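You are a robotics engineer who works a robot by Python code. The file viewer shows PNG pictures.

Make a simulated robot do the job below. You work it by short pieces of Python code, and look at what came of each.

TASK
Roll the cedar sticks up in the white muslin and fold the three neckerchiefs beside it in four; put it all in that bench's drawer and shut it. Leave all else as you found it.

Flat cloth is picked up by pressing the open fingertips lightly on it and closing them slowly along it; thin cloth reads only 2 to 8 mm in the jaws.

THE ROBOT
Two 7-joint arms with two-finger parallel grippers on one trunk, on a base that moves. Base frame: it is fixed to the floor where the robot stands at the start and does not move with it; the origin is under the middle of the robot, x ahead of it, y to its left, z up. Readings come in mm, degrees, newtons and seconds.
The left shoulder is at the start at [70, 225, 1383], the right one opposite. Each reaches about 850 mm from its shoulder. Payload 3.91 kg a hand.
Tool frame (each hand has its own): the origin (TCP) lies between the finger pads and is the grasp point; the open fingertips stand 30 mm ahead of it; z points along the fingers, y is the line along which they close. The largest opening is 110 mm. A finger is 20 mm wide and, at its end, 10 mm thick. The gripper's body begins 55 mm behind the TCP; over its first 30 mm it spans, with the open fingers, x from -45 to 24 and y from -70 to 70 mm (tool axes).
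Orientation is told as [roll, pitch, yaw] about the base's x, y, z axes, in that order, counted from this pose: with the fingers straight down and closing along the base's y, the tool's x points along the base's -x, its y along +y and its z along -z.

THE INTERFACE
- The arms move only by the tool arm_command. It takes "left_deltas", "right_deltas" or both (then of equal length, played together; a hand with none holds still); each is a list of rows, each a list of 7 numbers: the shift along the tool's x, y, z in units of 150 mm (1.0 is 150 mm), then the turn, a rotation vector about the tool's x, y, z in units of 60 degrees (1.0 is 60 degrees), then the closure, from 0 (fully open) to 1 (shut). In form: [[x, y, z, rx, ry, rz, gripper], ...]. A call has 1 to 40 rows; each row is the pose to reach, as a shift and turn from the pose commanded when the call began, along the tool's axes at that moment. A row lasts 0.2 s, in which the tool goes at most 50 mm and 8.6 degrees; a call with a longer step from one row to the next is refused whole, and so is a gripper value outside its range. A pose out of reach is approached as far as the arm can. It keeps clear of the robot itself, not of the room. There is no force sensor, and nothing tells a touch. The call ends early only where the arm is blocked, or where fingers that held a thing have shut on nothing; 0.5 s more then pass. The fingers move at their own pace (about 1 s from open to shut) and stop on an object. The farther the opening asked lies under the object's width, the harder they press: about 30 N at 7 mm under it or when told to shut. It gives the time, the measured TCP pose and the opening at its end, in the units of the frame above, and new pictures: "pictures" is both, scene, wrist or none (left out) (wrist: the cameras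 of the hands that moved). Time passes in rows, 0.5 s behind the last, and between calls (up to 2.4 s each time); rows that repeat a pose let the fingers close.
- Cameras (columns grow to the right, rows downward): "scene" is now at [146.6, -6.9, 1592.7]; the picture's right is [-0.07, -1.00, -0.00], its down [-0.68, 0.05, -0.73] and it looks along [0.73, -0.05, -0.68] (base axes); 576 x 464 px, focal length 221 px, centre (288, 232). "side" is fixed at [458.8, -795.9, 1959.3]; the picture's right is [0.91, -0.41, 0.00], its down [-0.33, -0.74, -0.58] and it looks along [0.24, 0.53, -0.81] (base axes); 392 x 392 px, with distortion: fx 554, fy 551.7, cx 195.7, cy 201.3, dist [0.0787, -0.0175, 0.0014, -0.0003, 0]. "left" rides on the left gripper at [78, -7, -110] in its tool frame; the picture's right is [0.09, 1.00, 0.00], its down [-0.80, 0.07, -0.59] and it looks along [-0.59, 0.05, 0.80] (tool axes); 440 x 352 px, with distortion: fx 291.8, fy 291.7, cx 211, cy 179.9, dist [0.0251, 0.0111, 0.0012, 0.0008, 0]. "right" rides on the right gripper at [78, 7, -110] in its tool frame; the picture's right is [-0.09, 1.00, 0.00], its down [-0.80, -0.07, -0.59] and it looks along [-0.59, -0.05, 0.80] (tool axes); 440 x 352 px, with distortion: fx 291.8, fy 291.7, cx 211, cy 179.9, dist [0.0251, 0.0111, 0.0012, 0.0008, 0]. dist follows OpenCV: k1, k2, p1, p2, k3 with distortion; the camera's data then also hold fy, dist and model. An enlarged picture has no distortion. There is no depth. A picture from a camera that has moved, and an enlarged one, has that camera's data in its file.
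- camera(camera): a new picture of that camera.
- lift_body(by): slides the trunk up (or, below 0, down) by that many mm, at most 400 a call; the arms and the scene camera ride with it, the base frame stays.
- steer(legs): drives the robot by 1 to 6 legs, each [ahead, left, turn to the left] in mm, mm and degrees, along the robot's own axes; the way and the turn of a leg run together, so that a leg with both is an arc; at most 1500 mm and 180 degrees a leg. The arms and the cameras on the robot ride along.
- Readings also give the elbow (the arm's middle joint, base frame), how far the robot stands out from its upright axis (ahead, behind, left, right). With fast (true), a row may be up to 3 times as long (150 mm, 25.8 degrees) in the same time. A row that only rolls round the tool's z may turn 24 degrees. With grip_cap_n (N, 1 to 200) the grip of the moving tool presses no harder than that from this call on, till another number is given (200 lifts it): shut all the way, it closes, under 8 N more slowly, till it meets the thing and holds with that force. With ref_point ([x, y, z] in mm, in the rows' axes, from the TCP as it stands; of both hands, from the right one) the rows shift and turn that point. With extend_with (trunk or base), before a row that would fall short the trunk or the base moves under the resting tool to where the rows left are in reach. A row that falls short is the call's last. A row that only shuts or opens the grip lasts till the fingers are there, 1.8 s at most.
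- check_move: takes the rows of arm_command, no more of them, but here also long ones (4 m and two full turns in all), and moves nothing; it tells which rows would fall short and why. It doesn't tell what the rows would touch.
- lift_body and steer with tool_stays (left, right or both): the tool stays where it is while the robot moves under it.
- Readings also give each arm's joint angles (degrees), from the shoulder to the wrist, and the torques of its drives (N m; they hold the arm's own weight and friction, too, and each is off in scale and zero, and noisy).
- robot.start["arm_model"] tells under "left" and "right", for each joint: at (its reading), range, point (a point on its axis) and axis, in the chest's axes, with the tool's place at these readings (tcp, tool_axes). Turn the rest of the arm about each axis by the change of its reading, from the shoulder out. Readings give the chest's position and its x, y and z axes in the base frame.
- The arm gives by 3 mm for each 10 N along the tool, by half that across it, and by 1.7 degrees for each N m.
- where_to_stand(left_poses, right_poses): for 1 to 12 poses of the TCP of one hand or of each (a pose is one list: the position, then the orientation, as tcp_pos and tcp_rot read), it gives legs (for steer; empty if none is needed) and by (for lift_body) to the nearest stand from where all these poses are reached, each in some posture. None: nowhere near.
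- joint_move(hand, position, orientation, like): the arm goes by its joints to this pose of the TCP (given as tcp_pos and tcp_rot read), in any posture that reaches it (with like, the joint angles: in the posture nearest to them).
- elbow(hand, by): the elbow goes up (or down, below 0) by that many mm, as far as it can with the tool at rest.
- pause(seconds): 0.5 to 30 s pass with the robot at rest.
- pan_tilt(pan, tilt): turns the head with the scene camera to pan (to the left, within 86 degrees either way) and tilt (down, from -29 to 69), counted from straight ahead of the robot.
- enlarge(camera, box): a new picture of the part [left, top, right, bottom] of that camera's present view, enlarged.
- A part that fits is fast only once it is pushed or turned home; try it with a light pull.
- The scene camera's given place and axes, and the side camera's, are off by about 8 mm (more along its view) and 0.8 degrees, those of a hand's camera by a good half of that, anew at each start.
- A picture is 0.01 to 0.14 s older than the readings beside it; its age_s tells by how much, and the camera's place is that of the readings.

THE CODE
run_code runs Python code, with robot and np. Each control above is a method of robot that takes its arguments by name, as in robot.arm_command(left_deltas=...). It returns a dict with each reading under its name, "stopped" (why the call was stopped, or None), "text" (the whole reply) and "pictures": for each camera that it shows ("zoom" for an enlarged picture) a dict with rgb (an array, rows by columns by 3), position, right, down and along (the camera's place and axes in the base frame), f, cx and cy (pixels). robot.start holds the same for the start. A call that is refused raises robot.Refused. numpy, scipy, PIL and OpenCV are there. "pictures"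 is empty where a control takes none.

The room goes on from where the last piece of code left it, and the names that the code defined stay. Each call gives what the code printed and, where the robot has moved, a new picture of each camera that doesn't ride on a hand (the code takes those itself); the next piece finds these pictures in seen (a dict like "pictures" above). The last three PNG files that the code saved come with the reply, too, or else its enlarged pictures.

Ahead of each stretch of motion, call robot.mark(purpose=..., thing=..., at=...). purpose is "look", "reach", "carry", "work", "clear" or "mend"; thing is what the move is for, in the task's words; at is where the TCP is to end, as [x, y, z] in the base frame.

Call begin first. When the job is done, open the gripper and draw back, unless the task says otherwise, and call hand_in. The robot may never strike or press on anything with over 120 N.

Request:
begin()

```text
The code runs in /workdir/runs/start0.
time: 0.0
left_tcp_pos: [517.9, 201.8, 936.4]
left_tcp_rot: [0.1, 0.0, 0.0]
left_opening: 109.9
left_joint angles: [14.7, -3.6, 6.8, 83.3, -35.1, -99.0, 29.1]
left_joint torques: [9.74, 0.33, -0.22, 8.53, 0.06, -0.07, 0.01]
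left_elbow: [165.0, 209.0, 1099.0]
right_tcp_pos: [397.2, -197.9, 1062.9]
right_tcp_rot: [0.1, 0.0, 0.0]
right_opening: 109.9
right_joint angles: [96.2, 51.2, -108.5, 119.0, -76.0, -3.3, 156.8]
right_joint torques: [8.78, -0.23, 5.73, 0.48, -0.01, 0.13, 0.0]
right_elbow: [272.0, -447.0, 1399.0]
trunk travel left (down, up): [-878.0, 62.0]
robot x, y, heading: [0.7, -3.3, -0.0]
stands out: [570.0, 260.0, 290.0, 520.0]
chest position: [5.3, -0.9, 1383.2]
chest axes: [[1.0, 0.0, -0.0038], [0.0, 1.0, 0.0006], [0.0038, -0.0006, 1.0]]
head pan, tilt: [-3.8, 42.8]
at 0 s; pictures: scene, side
```

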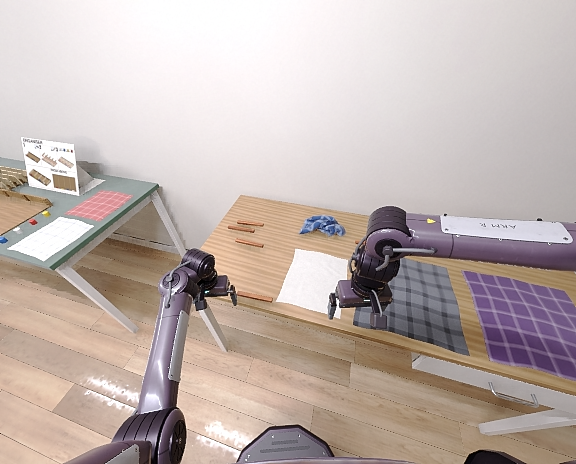

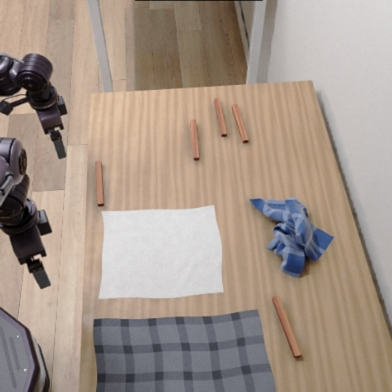

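```python
import json, cv2
from PIL import Image
print(robot.start.keys())
for k,v in robot.start.items():
    if k not in ('pictures',): print(k, v)
for k,v in robot.start['pictures'].items():
    print(k, {a:b for a,b in v.items() if a!='rgb'}, v['rgb'].shape)
r=robot.enlarge(camera='scene', box=[180,150,400,370])
r=robot.enlarge(camera='scene', box=[356,200,576,460])
r=robot.enlarge(camera='scene', box=[0,110,220,330])
print(r['text'])
print({a:b for a,b in r['pictures']['zoom'].items() if a!='rgb'}, r['pictures']['zoom']['rgb'].shape)
```

```text
dict_keys(['stopped', 'text', 'time', 'left_tcp_pos', 'left_tcp_rot', 'left_opening', 'left_joint angles', 'left_joint torques', 'left_elbow', 'right_tcp_pos', 'right_tcp_rot', 'right_opening', 'right_joint angles', 'right_joint torques', 'right_elbow', 'trunk travel left (down, up)', 'robot x, y, heading', 'stands out', 'chest position', 'chest axes', 'head pan, tilt', 'pictures', 'arm_model'])
stopped None
text time: 0.0
left_tcp_pos: [517.9, 201.8, 936.4]
left_tcp_rot: [0.1, 0.0, 0.0]
left_opening: 109.9
left_joint angles: [14.7, -3.6, 6.8, 83.3, -35.1, -99.0, 29.1]
left_joint torques: [9.74, 0.33, -0.22, 8.53, 0.06, -0.07, 0.01]
left_elbow: [165.0, 209.0, 1099.0]
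right_tcp_pos: [397.2, -197.9, 1062.9]
right_tcp_rot: [0.1, 0.0, 0.0]
right_opening: 109.9
right_joint angles: [96.2, 51.2, -108.5, 119.0, -76.0, -3.3, 156.8]
right_joint torques: [8.78, -0.23, 5.73, 0.48, -0.01, 0.13, 0.0]
right_elbow: [272.0, -447.0, 1399.0]
trunk travel left (down, up): [-878.0, 62.0]
robot x, y, heading: [0.7, -3.3, -0.0]
stands out: [570.0, 260.0, 290.0, 520.0]
chest position: [5.3, -0.9, 1383.2]
chest axes: [[1.0, 0.0, -0.0038], [0.0, 1.0, 0.0006], [0.0038, -0.0006, 1.0]]
head pan, tilt: [-3.8, 42.8]
time 0.0
left_tcp_pos [517.9, 201.8, 936.4]
left_tcp_rot [0.1, 0.0, 0.0]
left_opening 109.9
left_joint angles [14.7, -3.6, 6.8, 83.3, -35.1, -99.0, 29.1]
left_joint torques [9.74, 0.33, -0.22, 8.53, 0.06, -0.07, 0.01]
left_elbow [165.0, 209.0, 1099.0]
right_tcp_pos [397.2, -197.9, 1062.9]
right_tcp_rot [0.1, 0.0, 0.0]
right_opening 109.9
right_joint angles [96.2, 51.2, -108.5, 119.0, -76.0, -3.3, 156.8]
right_joint torques [8.78, -0.23, 5.73, 0.48, -0.01, 0.13, 0.0]
right_elbow [272.0, -447.0, 1399.0]
trunk travel left (down, up) [-878.0, 62.0]
robot x, y, heading [0.7, -3.3, -0.0]
stands out [570.0, 260.0, 290.0, 520.0]
chest position [5.3, -0.9, 1383.2]
chest axes [[1.0, 0.0, -0.0038], [0.0, 1.0, 0.0006], [0.0038, -0.0006, 1.0]]
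head pan, tilt [-3.8, 42.8]
arm_model {'left': {'at': [14.75, -3.58, 6.77, 83.31, -35.1, -99.04, 29.12], 'range': [[-66.0, 170.0], [-23.0, 147.0], [-147.0, 147.0], [2.0, 144.0], [-84.0, 84.0], [-115.0, 115.0], [-172.0, 172.0]], 'point': [[64.7, 155.9, 0.3], [64.7, 225.9, 0.3], [87.9, 220.2, -86.5], [161.2, 209.3, -284.0], [444.8, 239.0, -265.2], [509.4, 203.0, -252.9], [509.8, 203.0, -307.9]], 'axis': [[0.0, -1.0, 0.0006], [0.9661, 0.0002, 0.2583], [-0.2578, 0.0631, 0.9641], [0.0979, -0.991, 0.0911], [-0.144, 0.0764, 0.9866], [-0.4861, -0.8739, -0.0032], [-0.0068, 0.0001, 1.0]], 'slides': [False, False, False, False, False, False, False], 'tcp': [510.7, 203.0, -442.9], 'tool_axes': [[-1.0, -0.0006, -0.0068], [-0.0006, 1.0, -0.0001], [0.0068, -0.0001, -1.0]]}, 'right': {'at': [96.19, 51.23, -108.53, 118.99, -76.01, -3.33, 156.78], 'range': [[-66.0, 170.0], [-23.0, 147.0], [-147.0, 147.0], [2.0, 144.0], [-84.0, 84.0], [-115.0, 115.0], [-172.0, 172.0]], 'point': [[64.7, -154.1, 0.5], [64.7, -224.1, 0.6], [120.7, -294.3, 6.9], [266.8, -446.2, 17.0], [391.2, -198.4, -51.9], [387.7, -196.6, -126.8], [388.1, -196.6, -181.8]], 'axis': [[0.0, -1.0, 0.0006], [0.1117, -0.0006, -0.9937], [0.6222, -0.7797, 0.0704], [0.1403, 0.1996, 0.9698], [0.9175, -0.3943, -0.0516], [0.395, 0.9187, 0.0031], [0.0072, 0.0002, -1.0]], 'slides': [False, False, False, False, False, False, False], 'tcp': [389.1, -196.6, -316.8], 'tool_axes': [[-1.0, 0.0008, -0.0072], [0.0008, 1.0, 0.0002], [0.0072, 0.0002, -1.0]]}}
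scene {'position': array([ 146.6,   -6.9, 1592.7]), 'right': array([-6.580e-02, -9.978e-01, -4.000e-04]), 'down': array([-0.6804,  0.0451, -0.7314]), 'along': array([ 0.7299, -0.0478, -0.6819]), 'f': 220.8, 'cx': 288.0, 'cy': 232.0, 'age_s': 0.117} (464, 576, 3)
right {'position': array([ 319.3, -192. , 1173.9]), 'right': array([0.0876, 0.9961, 0.0026]), 'down': array([ 0.8002, -0.072 ,  0.5954]), 'along': array([ 0.5934, -0.05  , -0.8033]), 'f': 291.8, 'cx': 211.0, 'cy': 179.9, 'fy': 291.7, 'dist': array([0.0251, 0.0111, 0.0012, 0.0008, 0.    ]), 'model': 'radial', 'age_s': 0.127} (352, 440, 3)
left {'position': array([ 439.7,  194.3, 1046.9]), 'right': array([-0.0897,  0.996 ,  0.002 ]), 'down': array([0.8002, 0.0709, 0.5956]), 'along': array([ 0.593 ,  0.0551, -0.8034]), 'f': 291.8, 'cx': 211.0, 'cy': 179.9, 'fy': 291.7, 'dist': array([0.0251, 0.0111, 0.0012, 0.0008, 0.    ]), 'model': 'radial', 'age_s': 0.107} (352, 440, 3)
side {'position': array([ 458.8, -795.9, 1959.3]), 'right': array([ 0.913 , -0.4079,  0.    ]), 'down': array([-0.3322, -0.7434, -0.5805]), 'along': array([ 0.2368,  0.53  , -0.8143]), 'f': 554.0, 'cx': 195.7, 'cy': 201.3, 'fy': 551.7, 'dist': array([ 0.0787, -0.0175,  0.0014, -0.0003,  0.    ]), 'model': 'radial', 'age_s': 0.124} (392, 392, 3)
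2.11 times; it has an f, cx and cy of its own
{'position': array([ 146.6,   -6.9, 1592.7]), 'right': array([-6.580e-02, -9.978e-01, -4.000e-04]), 'down': array([-0.6804,  0.0451, -0.7314]), 'along': array([ 0.7299, -0.0478, -0.6819]), 'f': 465.6, 'cx': 607.4, 'cy': 257.3, 'age_s': 0.117} (464, 576, 3)
at 0 s; pictures: 002_zoom.png, 003_zoom.png, 004_zoom.png
```

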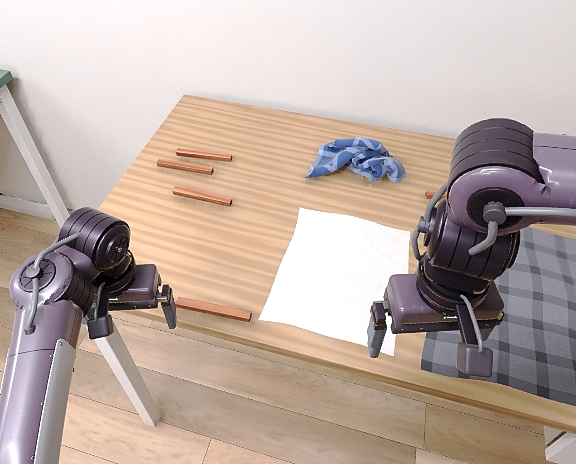

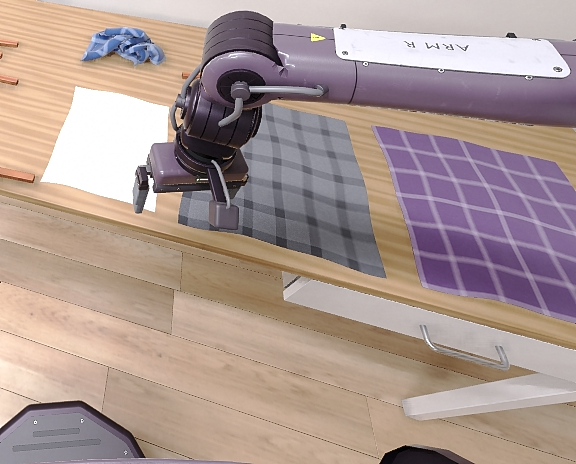

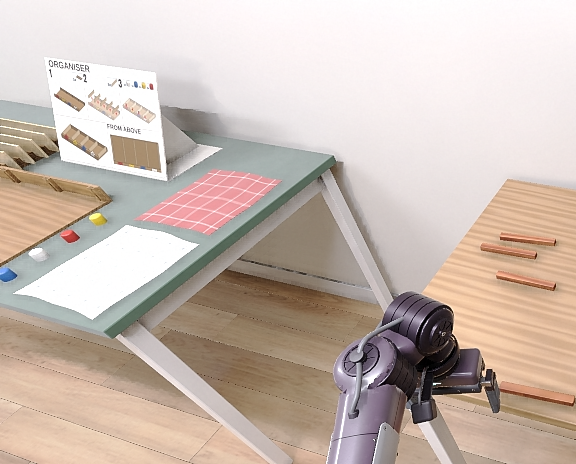

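```python
S0=dict(seen) if 'seen' in globals() and seen else robot.start['pictures']
P0=robot.start['pictures']
robot.mark(purpose='look', thing='the three neckerchiefs and the drawer', at=[397,-198,1063])
r=robot.pan_tilt(pan=-50, tilt=45)
print(r['text'])
P1=r['pictures']['scene']
print({a:b for a,b in P1.items() if a!='rgb'})
```

```text
time: 1.5
left_tcp_pos: [517.8, 201.6, 936.0]
left_tcp_rot: [0.1, 0.1, 0.0]
left_opening: 109.9
left_joint angles: [14.8, -3.5, 6.7, 83.2, -35.1, -99.0, 29.2]
left_joint torques: [9.34, 0.58, -0.13, 8.48, 0.06, -0.06, -0.02]
left_elbow: [166.0, 209.0, 1099.0]
right_tcp_pos: [397.6, -197.6, 1063.2]
right_tcp_rot: [0.1, 0.1, 0.0]
right_opening: 109.9
right_joint angles: [96.2, 51.1, -108.5, 118.9, -76.0, -3.2, 156.8]
right_joint torques: [8.79, -0.23, 5.58, 0.49, -0.02, 0.1, 0.0]
right_elbow: [272.0, -447.0, 1399.0]
trunk travel left (down, up): [-878.0, 62.0]
robot x, y, heading: [0.7, -3.3, -0.0]
stands out: [570.0, 260.0, 290.0, 520.0]
chest position: [5.3, -0.9, 1383.2]
chest axes: [[1.0, 0.0, -0.0038], [0.0, 1.0, 0.0007], [0.0038, -0.0007, 1.0]]
head pan, tilt: [-49.9, 45.0]
{'position': array([ 113.3,  -68.8, 1589.3]), 'right': array([-0.7646, -0.6445,  0.0025]), 'down': array([-0.4586,  0.5413, -0.7047]), 'along': array([ 0.4529, -0.54  , -0.7095]), 'f': 220.8, 'cx': 288.0, 'cy': 232.0, 'age_s': 0.13}
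at 2 s; pictures: scene, side
```

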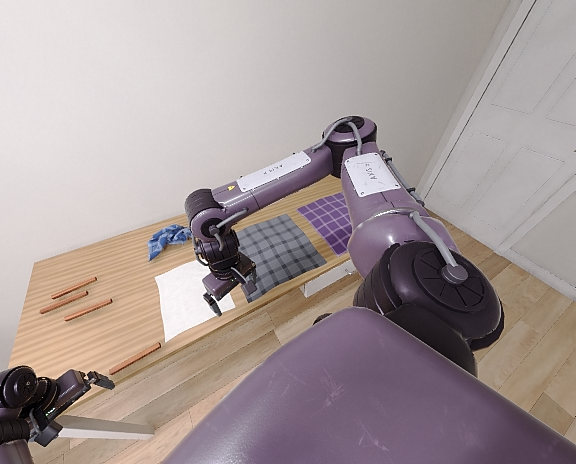

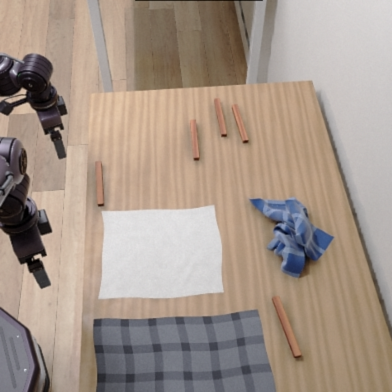

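```python
def ray(P,u,v):
    f=P['f']; fy=P.get('fy',f)
    if P.get('dist') is not None:
        K=np.array([[f,0,P['cx']],[0,fy,P['cy']],[0,0,1.]])
        x,y=cv2.undistortPoints(np.array([[[u,v]]],float),K,np.array(P['dist']))[0,0]
    else:
        x=(u-P['cx'])/f; y=(v-P['cy'])/fy
    d=np.array(P['along'])+x*np.array(P['right'])+y*np.array(P['down'])
    return np.array(P['position'],float), d/np.linalg.norm(d)
def onz(P,u,v,z):
    o,d=ray(P,u,v); return o+d*(z-o[2])/d[2]
def tri(*obs):
    A=np.zeros((3,3));b=np.zeros(3); rs=[]
    for P,u,v in obs:
        o,d=ray(P,u,v); M=np.eye(3)-np.outer(d,d); A+=M; b+=M@o; rs.append((o,M))
    p=np.linalg.solve(A,b)
    return p,[float(np.linalg.norm(M@(p-o))) for o,M in rs]
def proj(P,p):
    p=np.atleast_2d(np.array(p,float))-np.array(P['position'])
    z=p@np.array(P['along']); x=p@np.array(P['right'])/z; y=p@np.array(P['down'])/z
    if P.get('dist') is not None:
        k1,k2,p1,p2,k3=P['dist']; r2=x*x+y*y; rad=1+k1*r2+k2*r2*r2+k3*r2**3
        x,y=x*rad+2*p1*x*y+p2*(r2+2*x*x), y*rad+p1*(r2+2*y*y)+2*p2*x*y
    return np.c_[P['cx']+P['f']*x, P['cy']+P.get('fy',P['f'])*y]
def save(P,name,scale=1):
    im=Image.fromarray(P['rgb'] if isinstance(P,dict) else P)
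    if scale!=1: im=im.resize((int(im.width*scale),int(im.height*scale)),Image.LANCZOS)
    im.save(name)
np.set_printoptions(precision=1,suppress=True,linewidth=150)
Za=robot.enlarge(camera='side', box=[70,70,270,270])['pictures']['zoom']
Zb=robot.enlarge(camera='side', box=[70,180,330,392])['pictures']['zoom']
Zc=robot.enlarge(camera='scene', box=[20,200,280,400])['pictures']['zoom']
save(Za,'a.png',2);save(Zb,'b.png',2);save(Zc,'c.png',2)
print(Za['rgb'].shape,Zb['rgb'].shape,Zc['rgb'].shape)
```

```text
(392, 392, 3) (392, 392, 3) (464, 576, 3)
at 2 s; pictures: a.png, b.png, c.png
```

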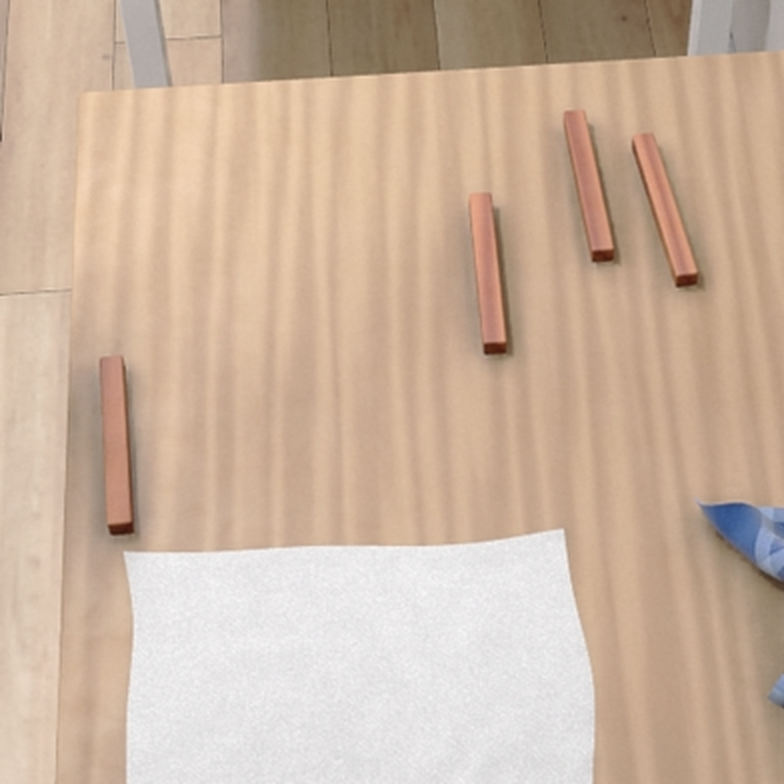

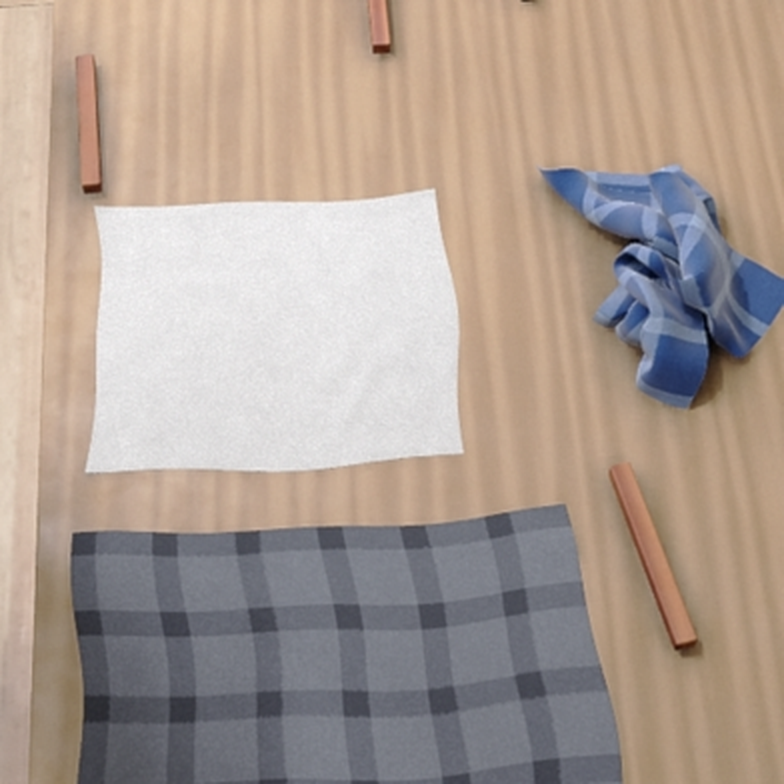

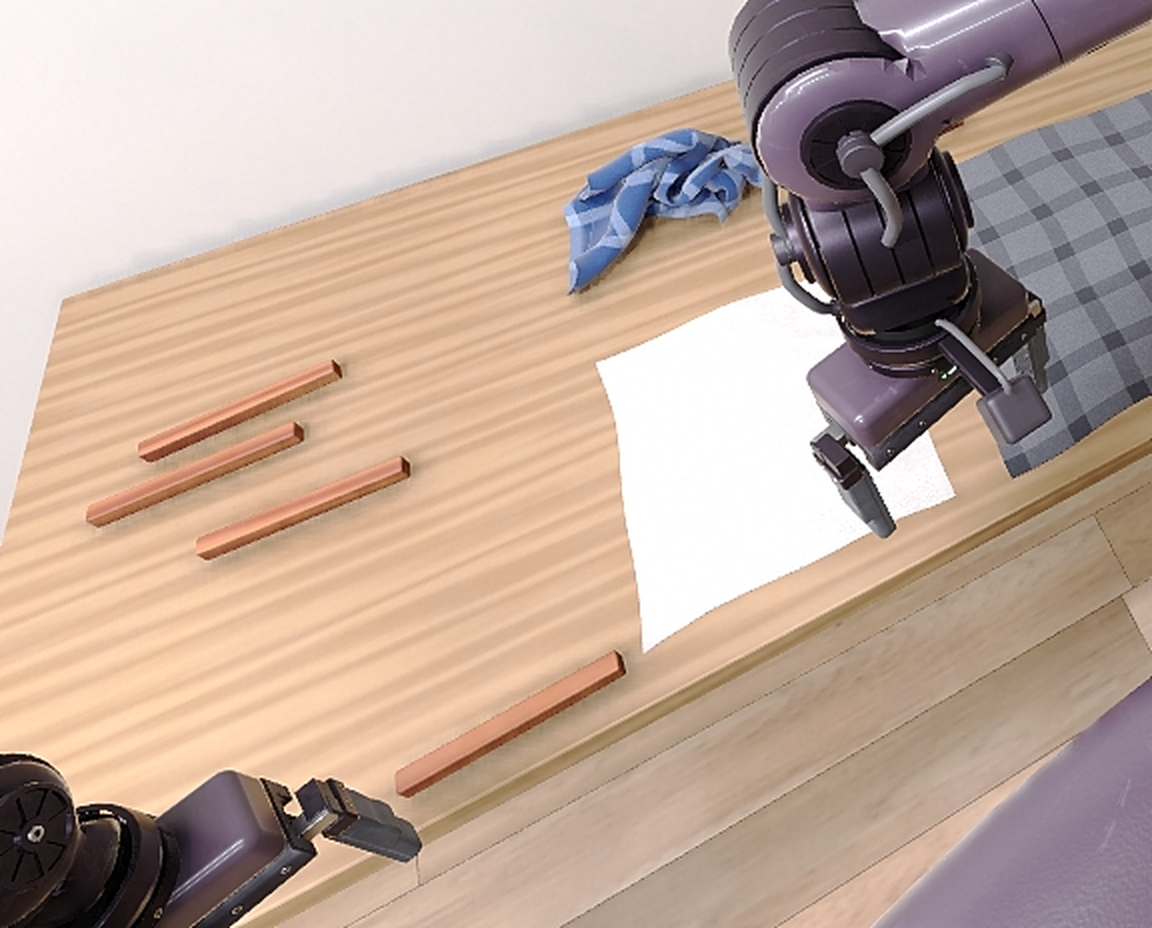

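```python
h=lambda P,u,v:(P,u/2,v/2)
print('mus near-left',tri(h(Za,124,550),h(Zc,644,653)))
print('mus far-left',tri(h(Za,564,529),h(Zc,596,363)))
print('mus near-right',tri(h(Zb,85,473),h(Zc,956,495)))
print('gray near-left',tri(h(Zb,72,533),h(Zc,1015,479)))
print('tablecorner far-left',tri((P0['side'],312,81),h(Zc,63,299)))
print('stick near end top',tri(h(Za,120,524),h(Zc,617,657)))
print('stick near end top',tri(h(Za,111,357),h(Zc,400,779)))
for n in ('left','right'):
    save(P0[n],n+'.png',2)
```

```text
mus near-left (array([561.9,  -7.1, 852.2]), [0.23007263813029502, 0.23007263813020917])
mus far-left (array([ 818.1, -103.6,  853.7]), [1.4914775820709938, 1.4914775820708304])
mus near-right (array([ 482.1, -227.4,  853.8]), [1.582175950448597, 1.582175950448557])
gray near-left (array([ 458.5, -267. ,  851.2]), [0.6450203431269899, 0.6450203431270737])
tablecorner far-left (array([1263.3,  180.8,  852.4]), [1.8342548631099433, 1.8342548631097728])
stick near end top (array([565.4,   4.7, 864.4]), [1.1882400815049583, 1.1882400815050465])
stick near end top (array([601.1, 131.4, 866.6]), [0.2209056323961353, 0.22090563239623665])
at 2 s; pictures: left.png, right.png
```

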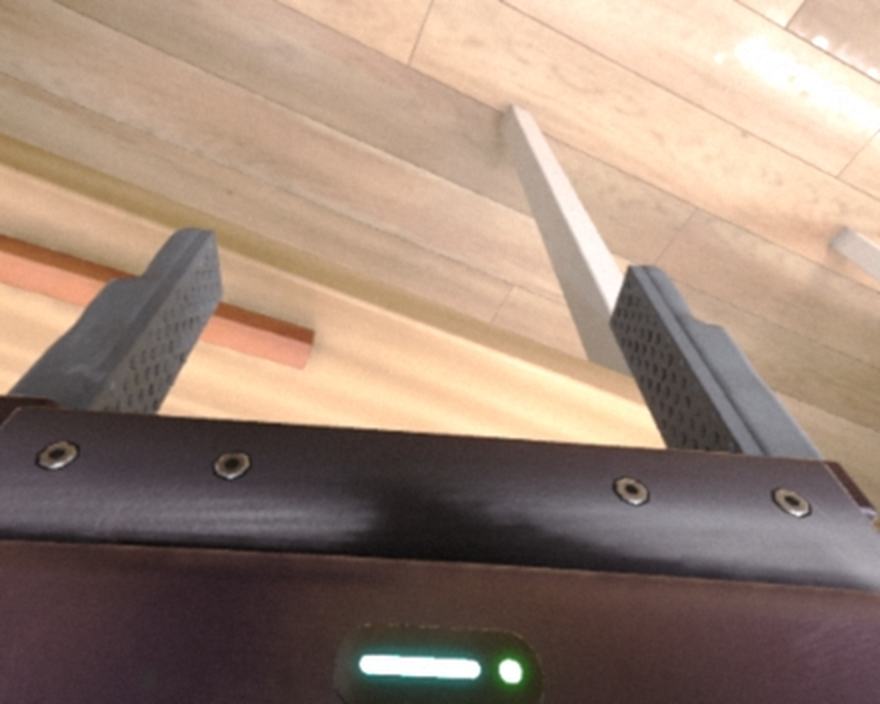

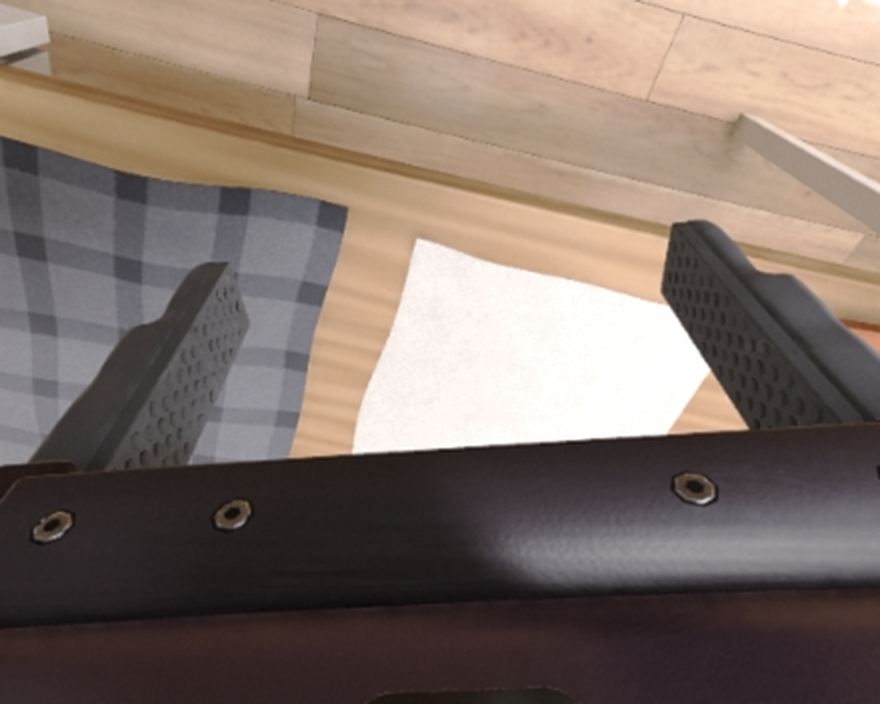

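```python
ZT=852.0
def ortho(P,o,ang,ur,vr,res=2.0,z=None):
    # u: ahead (away from robot) axis at angle ang, v: left. picture up = +u, right = -v
    z=ZT if z is None else z
    a=np.radians(ang); eu=np.array([np.cos(a),np.sin(a),0]); ev=np.array([-np.sin(a),np.cos(a),0])
    us=np.arange(ur[1],ur[0],-res); vs=np.arange(vr[1],vr[0],-res)
    U,V=np.meshgrid(us,vs,indexing='ij')
    pts=np.array([o[0],o[1],z])+U[...,None]*eu+V[...,None]*ev
    px=proj(P,pts.reshape(-1,3)).reshape(U.shape+(2,)).astype(np.float32)
    dep=(pts-np.array(P['position']))@np.array(P['along'])
    px[dep<1]=-10
    return cv2.remap(P['rgb'],px[...,0],px[...,1],cv2.INTER_CUBIC)
def grid(img,ur,vr,res,step=100,col=(0,255,0)):
    img=img.copy(); ov=img.copy()
    for u in np.arange(np.ceil(ur[0]/step)*step,ur[1]+1,step):
        y=int(round((ur[1]-u)/res)); cv2.line(ov,(0,y),(img.shape[1],y),col,1)
    for v in np.arange(np.ceil(vr[0]/step)*step,vr[1]+1,step):
        x=int(round((vr[1]-v)/res)); cv2.line(ov,(x,0),(x,img.shape[0]),col,1)
    img=cv2.addWeighted(img,.65,ov,.35,0)
    for u in np.arange(np.ceil(ur[0]/step)*step,ur[1]+1,step):
        y=int(round((ur[1]-u)/res)); cv2.putText(img,str(int(u)),(2,y-2),0,0.4,(255,0,0),1)
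    for v in np.arange(np.ceil(vr[0]/step)*step,vr[1]+1,step):
        x=int(round((vr[1]-v)/res)); cv2.putText(img,str(int(v)),(x+2,12),0,0.4,(255,0,0),1)
    return img
ur=(300,1300);vr=(-1400,700)
save(grid(ortho(P0['scene'],(0,0),-20,ur,vr),ur,vr,2),'a.png')
save(grid(ortho(P1,(0,0),-20,ur,vr),ur,vr,2),'b.png')
Zc=robot.enlarge(camera='scene', box=[280,110,480,310])['pictures']['zoom']
save(Zc,'c.png',2)
```

```text
at 2 s; pictures: a.png, b.png, c.png
```

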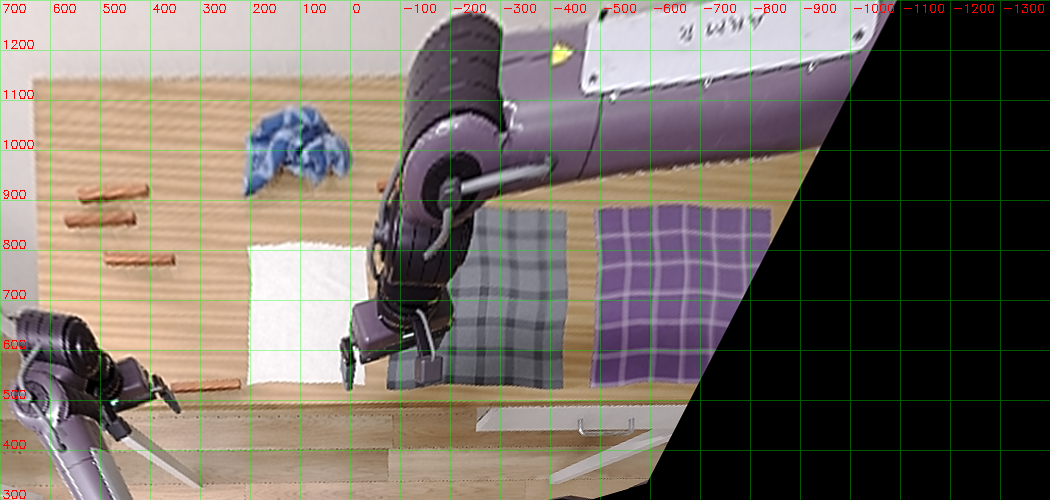

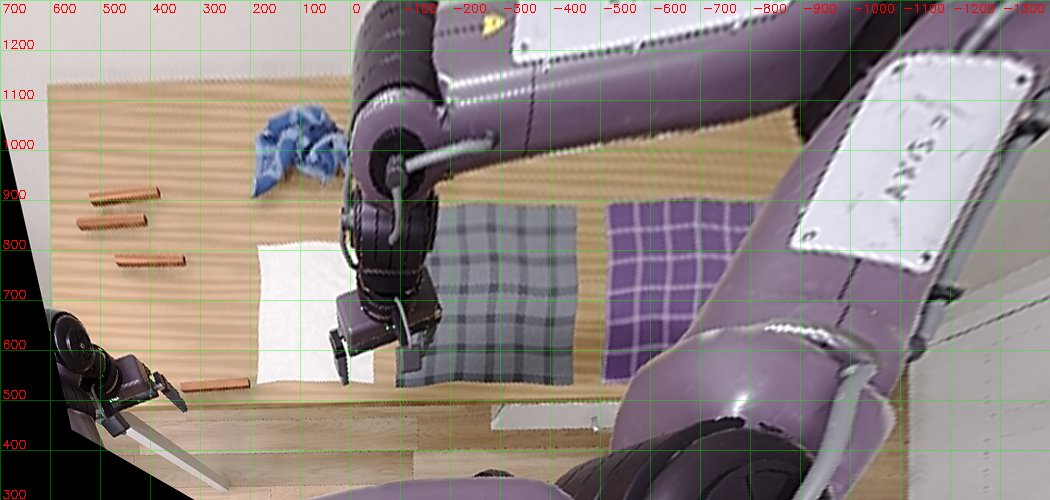

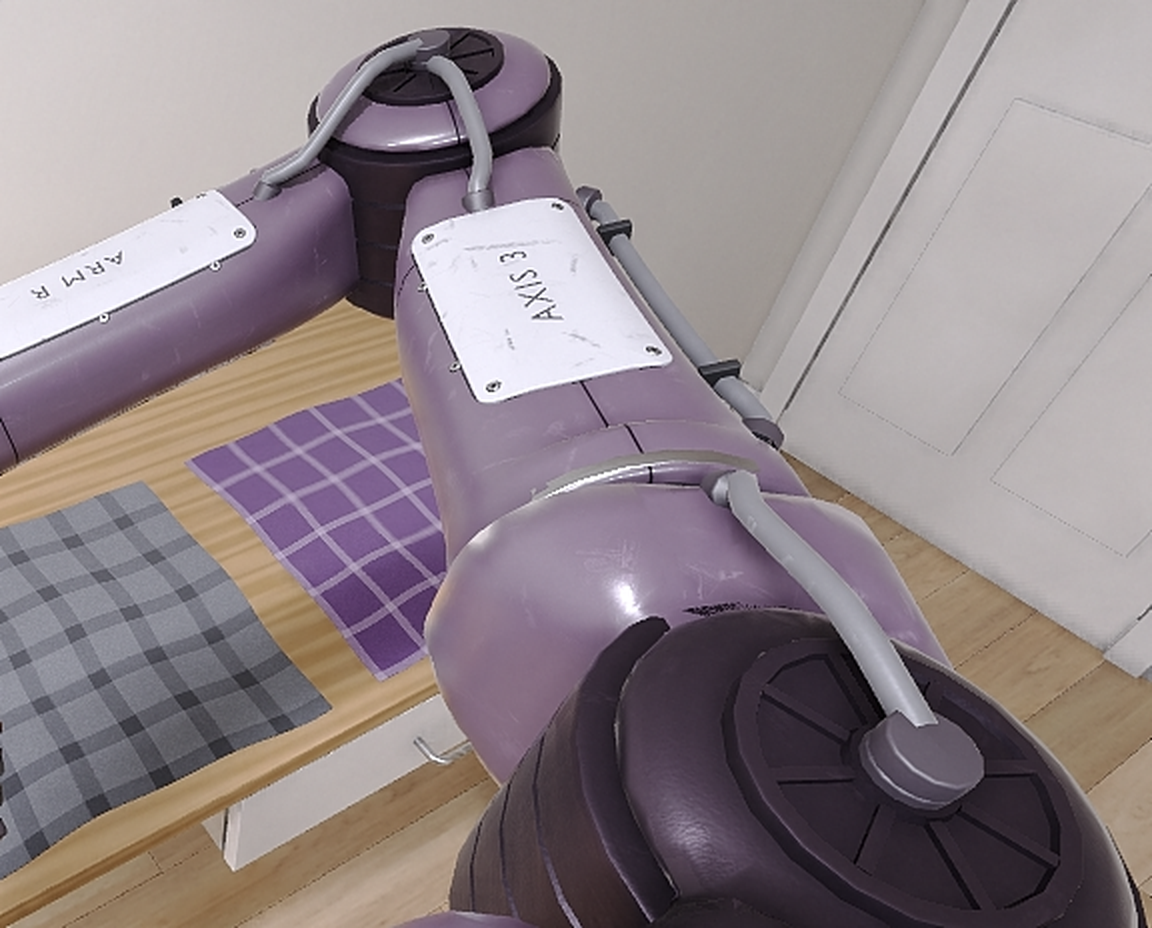

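```python
Zs=robot.enlarge(camera='side', box=[243,188,339,284])['pictures']['zoom']
save(Zs,'a.png',2.5)
Zc=robot.enlarge(camera='scene', box=[135,210,205,270])['pictures']['zoom']
save(Zc,'b.png',2)
for z in (200,300,400): 
    print(z,[onz(P0['side'],u,v,z) for u,v in [(0,307),(25,330),(47,372),(44,390)]], [onz(P0['scene'],u,v,z) for u,v in [(268,427),(300,426),(243,451),(328,449),(490,452)]])
```

```text
200 [array([183.8, 216.6, 200. ]), array([240.4, 100.4, 200. ]), array([270.1, -66.2, 200. ]), array([ 247.5, -116.9,  200. ])] [array([288.2,  79.5, 200. ]), array([281.7, -72.5, 200. ]), array([214.3, 191.3, 200. ]), array([ 195.6, -190.1,  200. ]), array([ 138.5, -910.7,  200. ])]
300 [array([199.5, 159.1, 300. ]), array([252.8,  49.4, 300. ]), array([ 280.8, -107.7,  300. ]), array([ 259.5, -155.5,  300. ])] [array([278. ,  73.3, 300. ]), array([272. , -67.8, 300. ]), array([209.5, 177.1, 300. ]), array([ 192.1, -176.9,  300. ]), array([ 139.1, -845.8,  300. ])]
400 [array([215.1, 101.5, 400. ]), array([265.2,  -1.5, 400. ]), array([ 291.6, -149.1,  400. ]), array([ 271.5, -194.1,  400. ])] [array([267.8,  67.1, 400. ]), array([262.3, -63.1, 400. ]), array([204.6, 162.9, 400. ]), array([ 188.6, -163.8,  400. ]), array([ 139.6, -780.9,  400. ])]
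at 2 s; pictures: a.png, b.png
```

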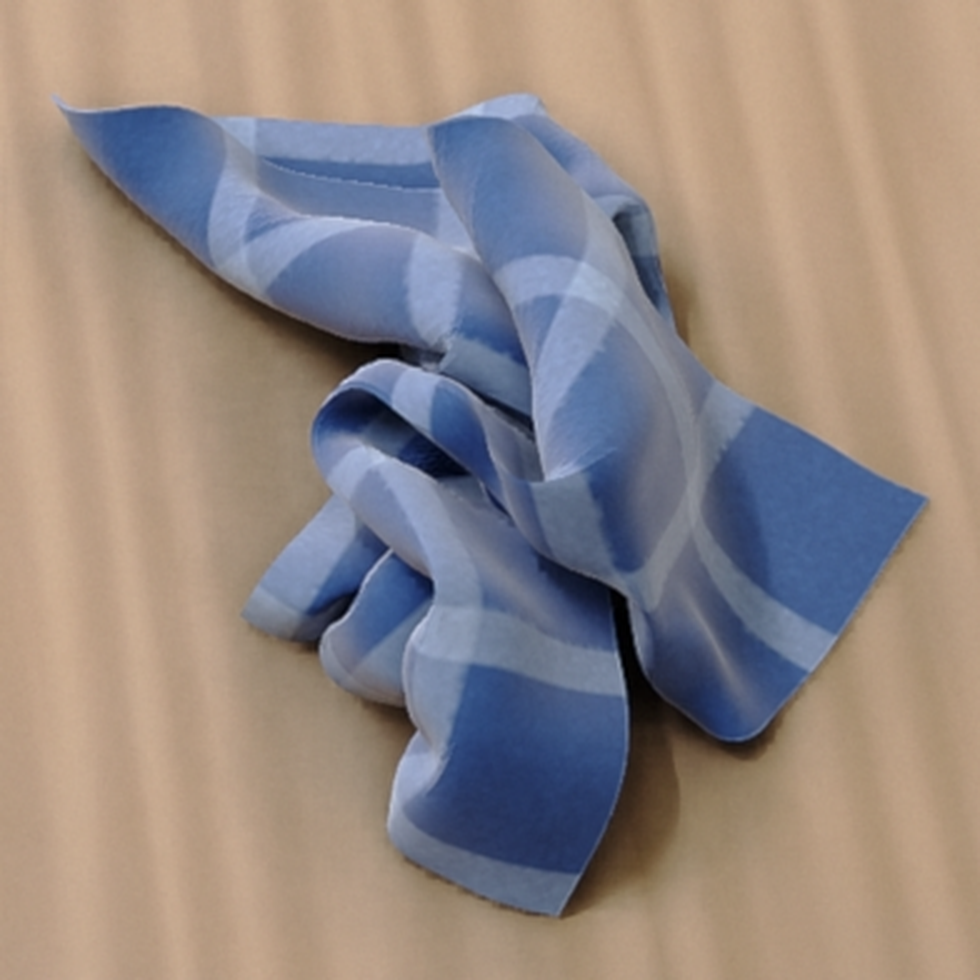

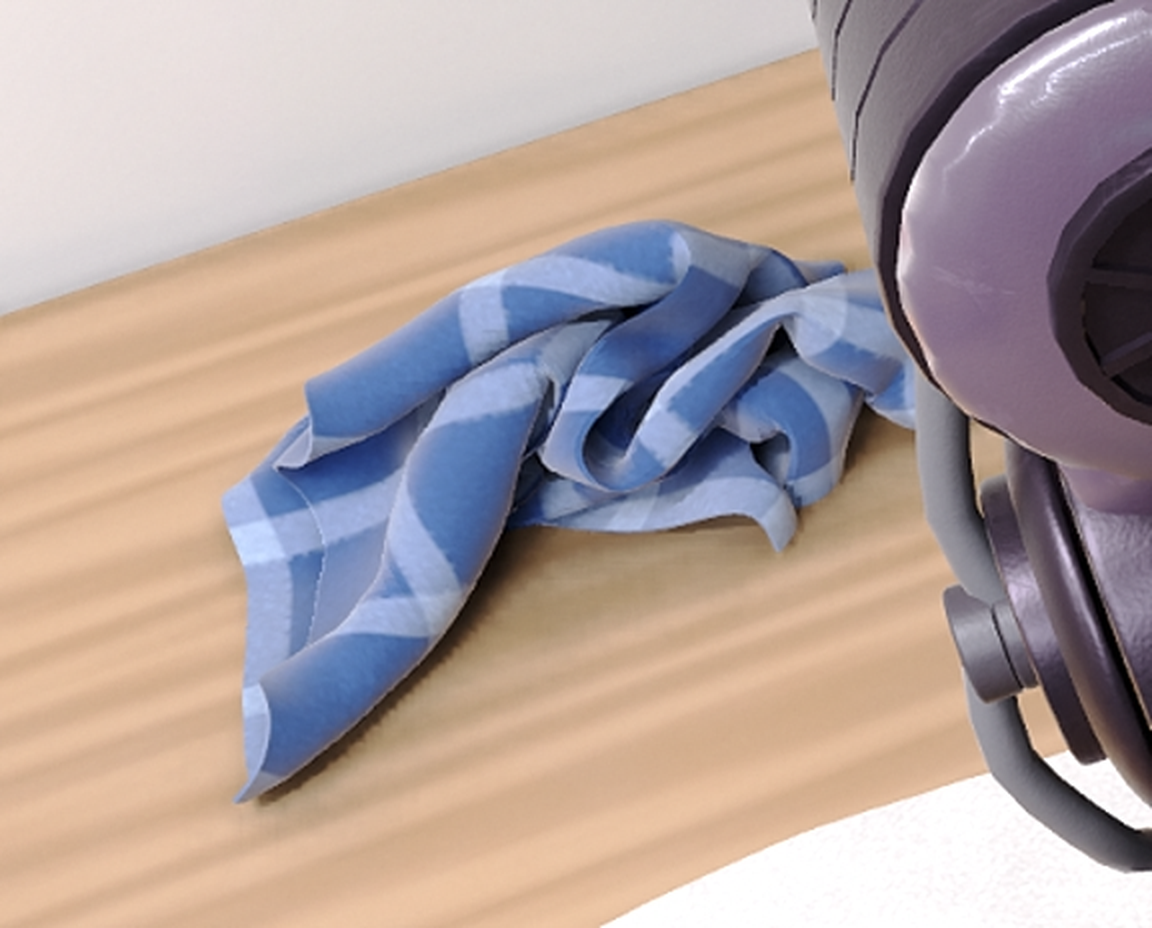

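```python
from scipy.spatial.transform import Rotation as Rot
from scipy.optimize import least_squares
AM=robot.start['arm_model']
def fk(hand,q,full=False):
    m=AM[hand]; R=np.eye(3); t=np.zeros(3); pts=[]
    for i in range(7):
        p=np.array(m['point'][i]); a=np.array(m['axis'][i]); a=a/np.linalg.norm(a)
        pts.append(R@p+t)
        Ri=Rot.from_rotvec(a*np.radians(q[i]-m['at'][i])).as_matrix()
        t=R@(p-Ri@p)+t; R=R@Ri
    pos=R@np.array(m['tcp'])+t; ax=R@np.array(m['tool_axes']).T
    return (pos,ax,np.array(pts)) if full else (pos,ax)
R0=np.diag([-1.,1,-1])
def rpy2R(r): return Rot.from_euler('xyz',r,degrees=True).as_matrix()@R0
def R2rpy(R): return Rot.from_matrix(R@R0.T).as_euler('xyz',degrees=True)
def ik(hand,pos,R,q0,w=0.02,margin=4):
    rg=np.array(AM[hand]['range']); lo=rg[:,0]+margin; hi=rg[:,1]-margin
    q0=np.clip(np.array(q0,float),lo+.01,hi-.01)
    def f(q):
        p,a=fk(hand,q)
        return np.r_[p-pos, 200*Rot.from_matrix(a@R.T).as_rotvec(), w*(q-q0)]
    s=least_squares(f,q0,bounds=(lo,hi)); e=f(s.x)
    return s.x,np.linalg.norm(e[:3]),np.degrees(np.linalg.norm(e[3:6])/200)
# bench edge direction from side cam
Ps=P0['side']
pts=[onz(Za,78/2,93/2,ZT),onz(Za,57/2,780/2,ZT),onz(Zb,30/2,780/2,ZT),onz(Zb,53/2,5/2,ZT)]
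print(pts); d=pts[0]-pts[2]; print(np.degrees(np.arctan2(d[1],d[0]))-90)
ANG=-20.0
def B(u,v,z):
    a=np.radians(ANG); return np.array([u*np.cos(a)-v*np.sin(a),u*np.sin(a)+v*np.cos(a),z])
def toB(p):
    a=np.radians(ANG); p=np.array(p,float); return np.array([p[0]*np.cos(a)+p[1]*np.sin(a),-p[0]*np.sin(a)+p[1]*np.cos(a),p[2]])
ur=(450,1200);vr=(-300,700)
save(grid(ortho(Ps,(0,0),ANG,ur,vr,res=1),ur,vr,1),'a.png')
qL=[14.7,-3.6,6.8,83.3,-35.1,-99,29.1]
for zs in (1383,1300):
  for x,y in [(280,50),(280,200),(550,100),(600,300),(660,330),(680,225),(620,-50)]:
    for yaw in (0,90,-90):
        q,e,ea=ik('left',np.array([x,y,885-zs]),rpy2R([0,0,yaw]),qL)
        print(zs,x,y,yaw,q,round(e,1),round(ea,1))
```

```text
[array([659.6, 391.3, 852. ]), array([ 475.2, -144.8,  852. ]), array([ 380.4, -419.3,  852. ]), array([596. , 210.1, 852. ])]
-19.004767502822077
1383 280 50 0 [-16.2   9.6 -30.8 108.9 -26.5 -90.4  58.6] 0.0 0.0
1383 280 50 90 [-14.1  13.3 -42.7 109.4  18.7 -90.3 115.6] 0.0 0.0
1383 280 50 -90 [-12.9   2.2 -21.5 103.6 -70.2 -92.8   1.6] 0.0 0.0
1383 280 200 0 [-29.3   0.4   3.5 116.5 -39.4 -86.8  36.5] 0.0 0.0
1383 280 200 90 [-31.6   4.3  -8.  118.1   8.7 -86.4  90.3] 0.0 0.0
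1383 280 200 -90 [-21.7  -3.2  11.1 111.5 -80.  -89.  -21.5] 0.0 0.0
1383 550 100 0 [ 25.6  -3.7 -11.9  59.6 -23.3 -85.3  35.5] 0.0 0.0
1383 550 100 90 [ 23.9  -7.8 -14.2  60.6  15.6 -85.8  90.6] 0.0 0.0
1383 550 100 -90 [ 33.1   0.6 -16.2  51.  -53.8 -78.5 -23.4] 0.0 0.0
1383 600 300 0 [ 36.    9.    4.2  43.4 -26.  -79.3  16.9] 0.0 0.0
1383 600 300 90 [ 34.5   3.6   6.7  46.6   6.2 -81.4  76.3] 0.0 0.0
1383 600 300 -90 [ 42.4  14.3  -5.5  34.  -47.6 -70.6 -49.8] 0.0 0.0
1383 660 330 0 [ 58.2   8.5   5.1   7.1  -0.1 -63.5  -9.8] 10.2 2.4
1383 660 330 90 [ 58.2   8.5   5.2   7.1   0.  -63.5  80. ] 10.2 2.4
1383 660 330 -90 [ 58.2   8.5   5.    7.1  -0.3 -63.5 -99.6] 10.1 2.4
1383 680 225 0 [ 58.8  -0.   -0.1   7.   -0.1 -62.3   0.2] 16.1 3.7
1383 680 225 90 [ 58.8  -0.   -0.1   7.    0.  -62.3  90. ] 16.1 3.7
1383 680 225 -90 [ 58.8  -0.   -0.2   7.   -0.2 -62.3 -89.7] 16.0 3.7
1383 620 -50 0 [ 53.1 -19.  -20.9  13.6 -13.9 -63.5  40.3] 20.3 4.9
1383 620 -50 90 [ 53.1 -19.  -20.8  13.6 -13.9 -63.5 130.3] 20.3 4.9
1383 620 -50 -90 [ 53.1 -19.  -20.9  13.6 -13.9 -63.5 -49.6] 20.3 4.9
1300 280 50 0 [ -20.3    0.3  -25.2  121.2  -32.9 -105.1   55.9] 0.0 0.0
1300 280 50 90 [ -14.8   11.7  -37.8  122.2    0.2 -103.6  129.1] 0.0 0.0
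1300 280 50 -90 [ -22.2  -12.4  -15.   118.7  -60.8 -109.4  -20.9] 0.0 0.0
1300 280 200 0 [ -29.5  -13.9    8.9  130.2  -40.9 -101.6   25.6] 0.0 0.0
1300 280 200 90 [-32.1   0.6  -3.2 131.4  -7.4 -99.6 100.3] 0.0 0.0
1300 280 200 -90 [ -27.4  -19.    13.3  129.4  -51.9 -103.   -59.6] 0.0 0.0
1300 550 100 0 [ 24.9  -7.8  -5.4  72.7 -29.2 -99.7  37.1] 0.0 0.0
1300 550 100 90 [ 24.   -5.5 -16.   74.6  10.  -99.5  96.9] 0.0 0.0
1300 550 100 -90 [  31.7   -9.6    3.9   62.5  -67.8 -101.   -20.8] 0.0 0.0
1300 600 300 0 [ 34.8   5.5  12.5  58.9 -33.3 -95.1  19.8] 0.0 0.0
1300 600 300 90 [ 32.6   4.3   5.7  62.6   4.3 -95.6  78.6] 0.0 0.0
1300 600 300 -90 [ 43.   11.2   9.7  45.2 -68.2 -88.5 -36.5] 0.0 0.0
1300 660 330 0 [ 52.9  10.8   4.7  29.2 -20.5 -82.5   8.9] 0.0 0.0
1300 660 330 90 [ 51.2   7.3   6.2  32.5   4.  -84.3  76.5] 0.0 0.0
1300 660 330 -90 [ 57.4  13.2   0.3  21.5 -33.8 -77.8 -68.1] 0.1 0.0
1300 680 225 0 [ 58.6   1.7  -1.8  20.5 -12.5 -79.   11.7] 0.1 0.0
1300 680 225 90 [ 57.5  -0.8   0.5  22.3   5.2 -80.   85.3] 0.0 0.0
1300 680 225 -90 [ 61.4   2.9  -4.   15.5 -21.  -76.2 -70.2] 0.1 0.0
1300 620 -50 0 [ 58.4 -19.  -18.2  17.9 -25.8 -75.7  50.6] 4.5 1.2
1300 620 -50 90 [ 58.4 -19.  -18.1  18.  -25.6 -75.8 140.5] 4.5 1.2
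1300 620 -50 -90 [ 58.5 -19.  -18.2  17.8 -25.9 -75.7 -39.3] 4.5 1.2
at 2 s; pictures: a.png
```

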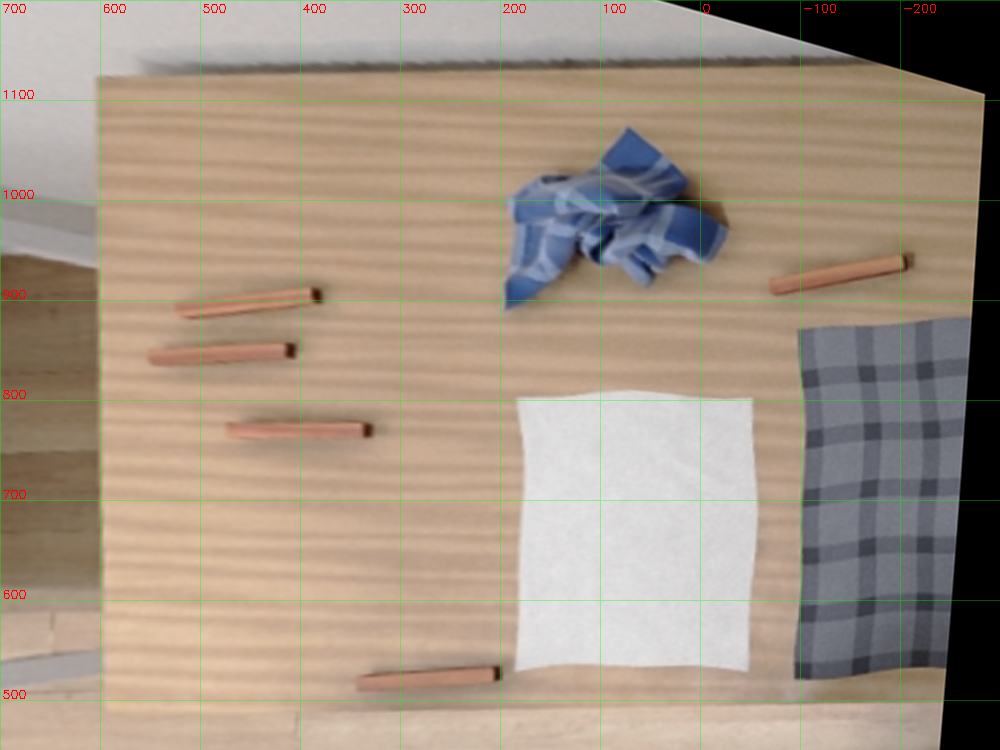

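```python
ANG=-19.5
ST={}
def upd(r):
    ST.update({k:v for k,v in r.items() if k not in('pictures','text')}); return r
upd(robot.start)
def leg_to(u,v,head=None):
    head=ANG if head is None else head
    x,y,h=ST['robot x, y, heading']; t=B(u,v,0)[:2]-np.array([x,y]); a=np.radians(h)
    d=np.array([[np.cos(a),np.sin(a)],[-np.sin(a),np.cos(a)]])@t
    th=np.radians(head-h)
    if abs(th)>1e-3:
        V=np.array([[np.sin(th),-(1-np.cos(th))],[1-np.cos(th),np.sin(th)]])/th; d=np.linalg.solve(V,d)
    return [float(d[0]),float(d[1]),float(head-h)]
def show(r=None):
    r=r or ST
    for hnd in('left','right'):
        R=Rot.from_euler('z',-ANG,degrees=True).as_matrix()@rpy2R(r[hnd+'_tcp_rot'])
        print(hnd,toB(r[hnd+'_tcp_pos']),R2rpy(R),'open',r[hnd+'_opening'],'q',np.round(r[hnd+'_joint angles']),'elb',np.round(toB(r[hnd+'_elbow'])))
    x,y,h=r['robot x, y, heading']; print('t',r['time'],'base',toB([x,y,0])[:2],h,'chest z',r['chest position'][2],'stopped',r.get('stopped'))
leg=leg_to(280,110); print(leg)
robot.mark(purpose='reach',thing='the cedar sticks and the white muslin',at=B(798,312,936).tolist())
r=upd(robot.steer(legs=[leg])); show(r)
r=upd(robot.pan_tilt(pan=0,tilt=58)); print(r['stands out'])
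```

```text
[294.75591629561404, 64.43764002534783, -19.5]
left [797.  319.  936.3] [0.1 0.1 0.4] open 109.9 q [ 15.  -4.   7.  83. -35. -99.  29.] elb [ 444.  324. 1099.]
right [ 678.8  -81.7 1062.5] [0.1 0.1 0.3] open 109.9 q [  96.   51. -108.  119.  -76.   -3.  157.] elb [ 555. -332. 1399.]
t 4.7 base [277.1 112. ] -19.4 chest z 1383.2 stopped None
[570.0, 260.0, 290.0, 520.0]
at 6 s; pictures: scene, side
```

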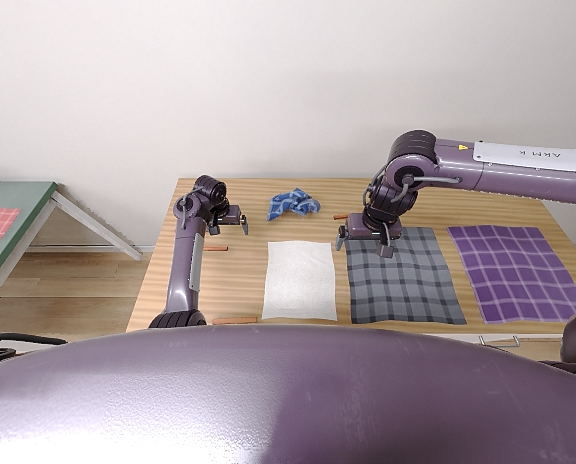

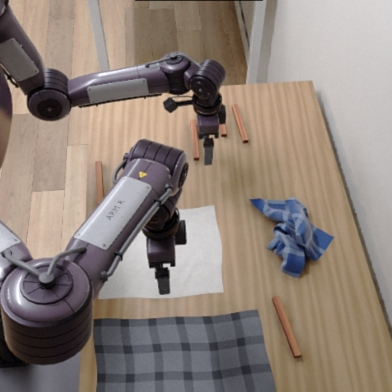

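```python
P2=seen['scene']; 
def cam(n): return robot.camera(camera=n)['pictures'][n]
def zoom(n,box): return robot.enlarge(camera=n,box=[int(b) for b in box])['pictures']['zoom']
L2=cam('left'); R2=cam('right')
Z2=zoom('scene',[170,170,380,340])
save(Z2,'a.png',2); save(L2,'b.png',2); save(R2,'c.png',2)
ST2=dict(ST)
```

```text
at 6 s; pictures: a.png, b.png, c.png
```

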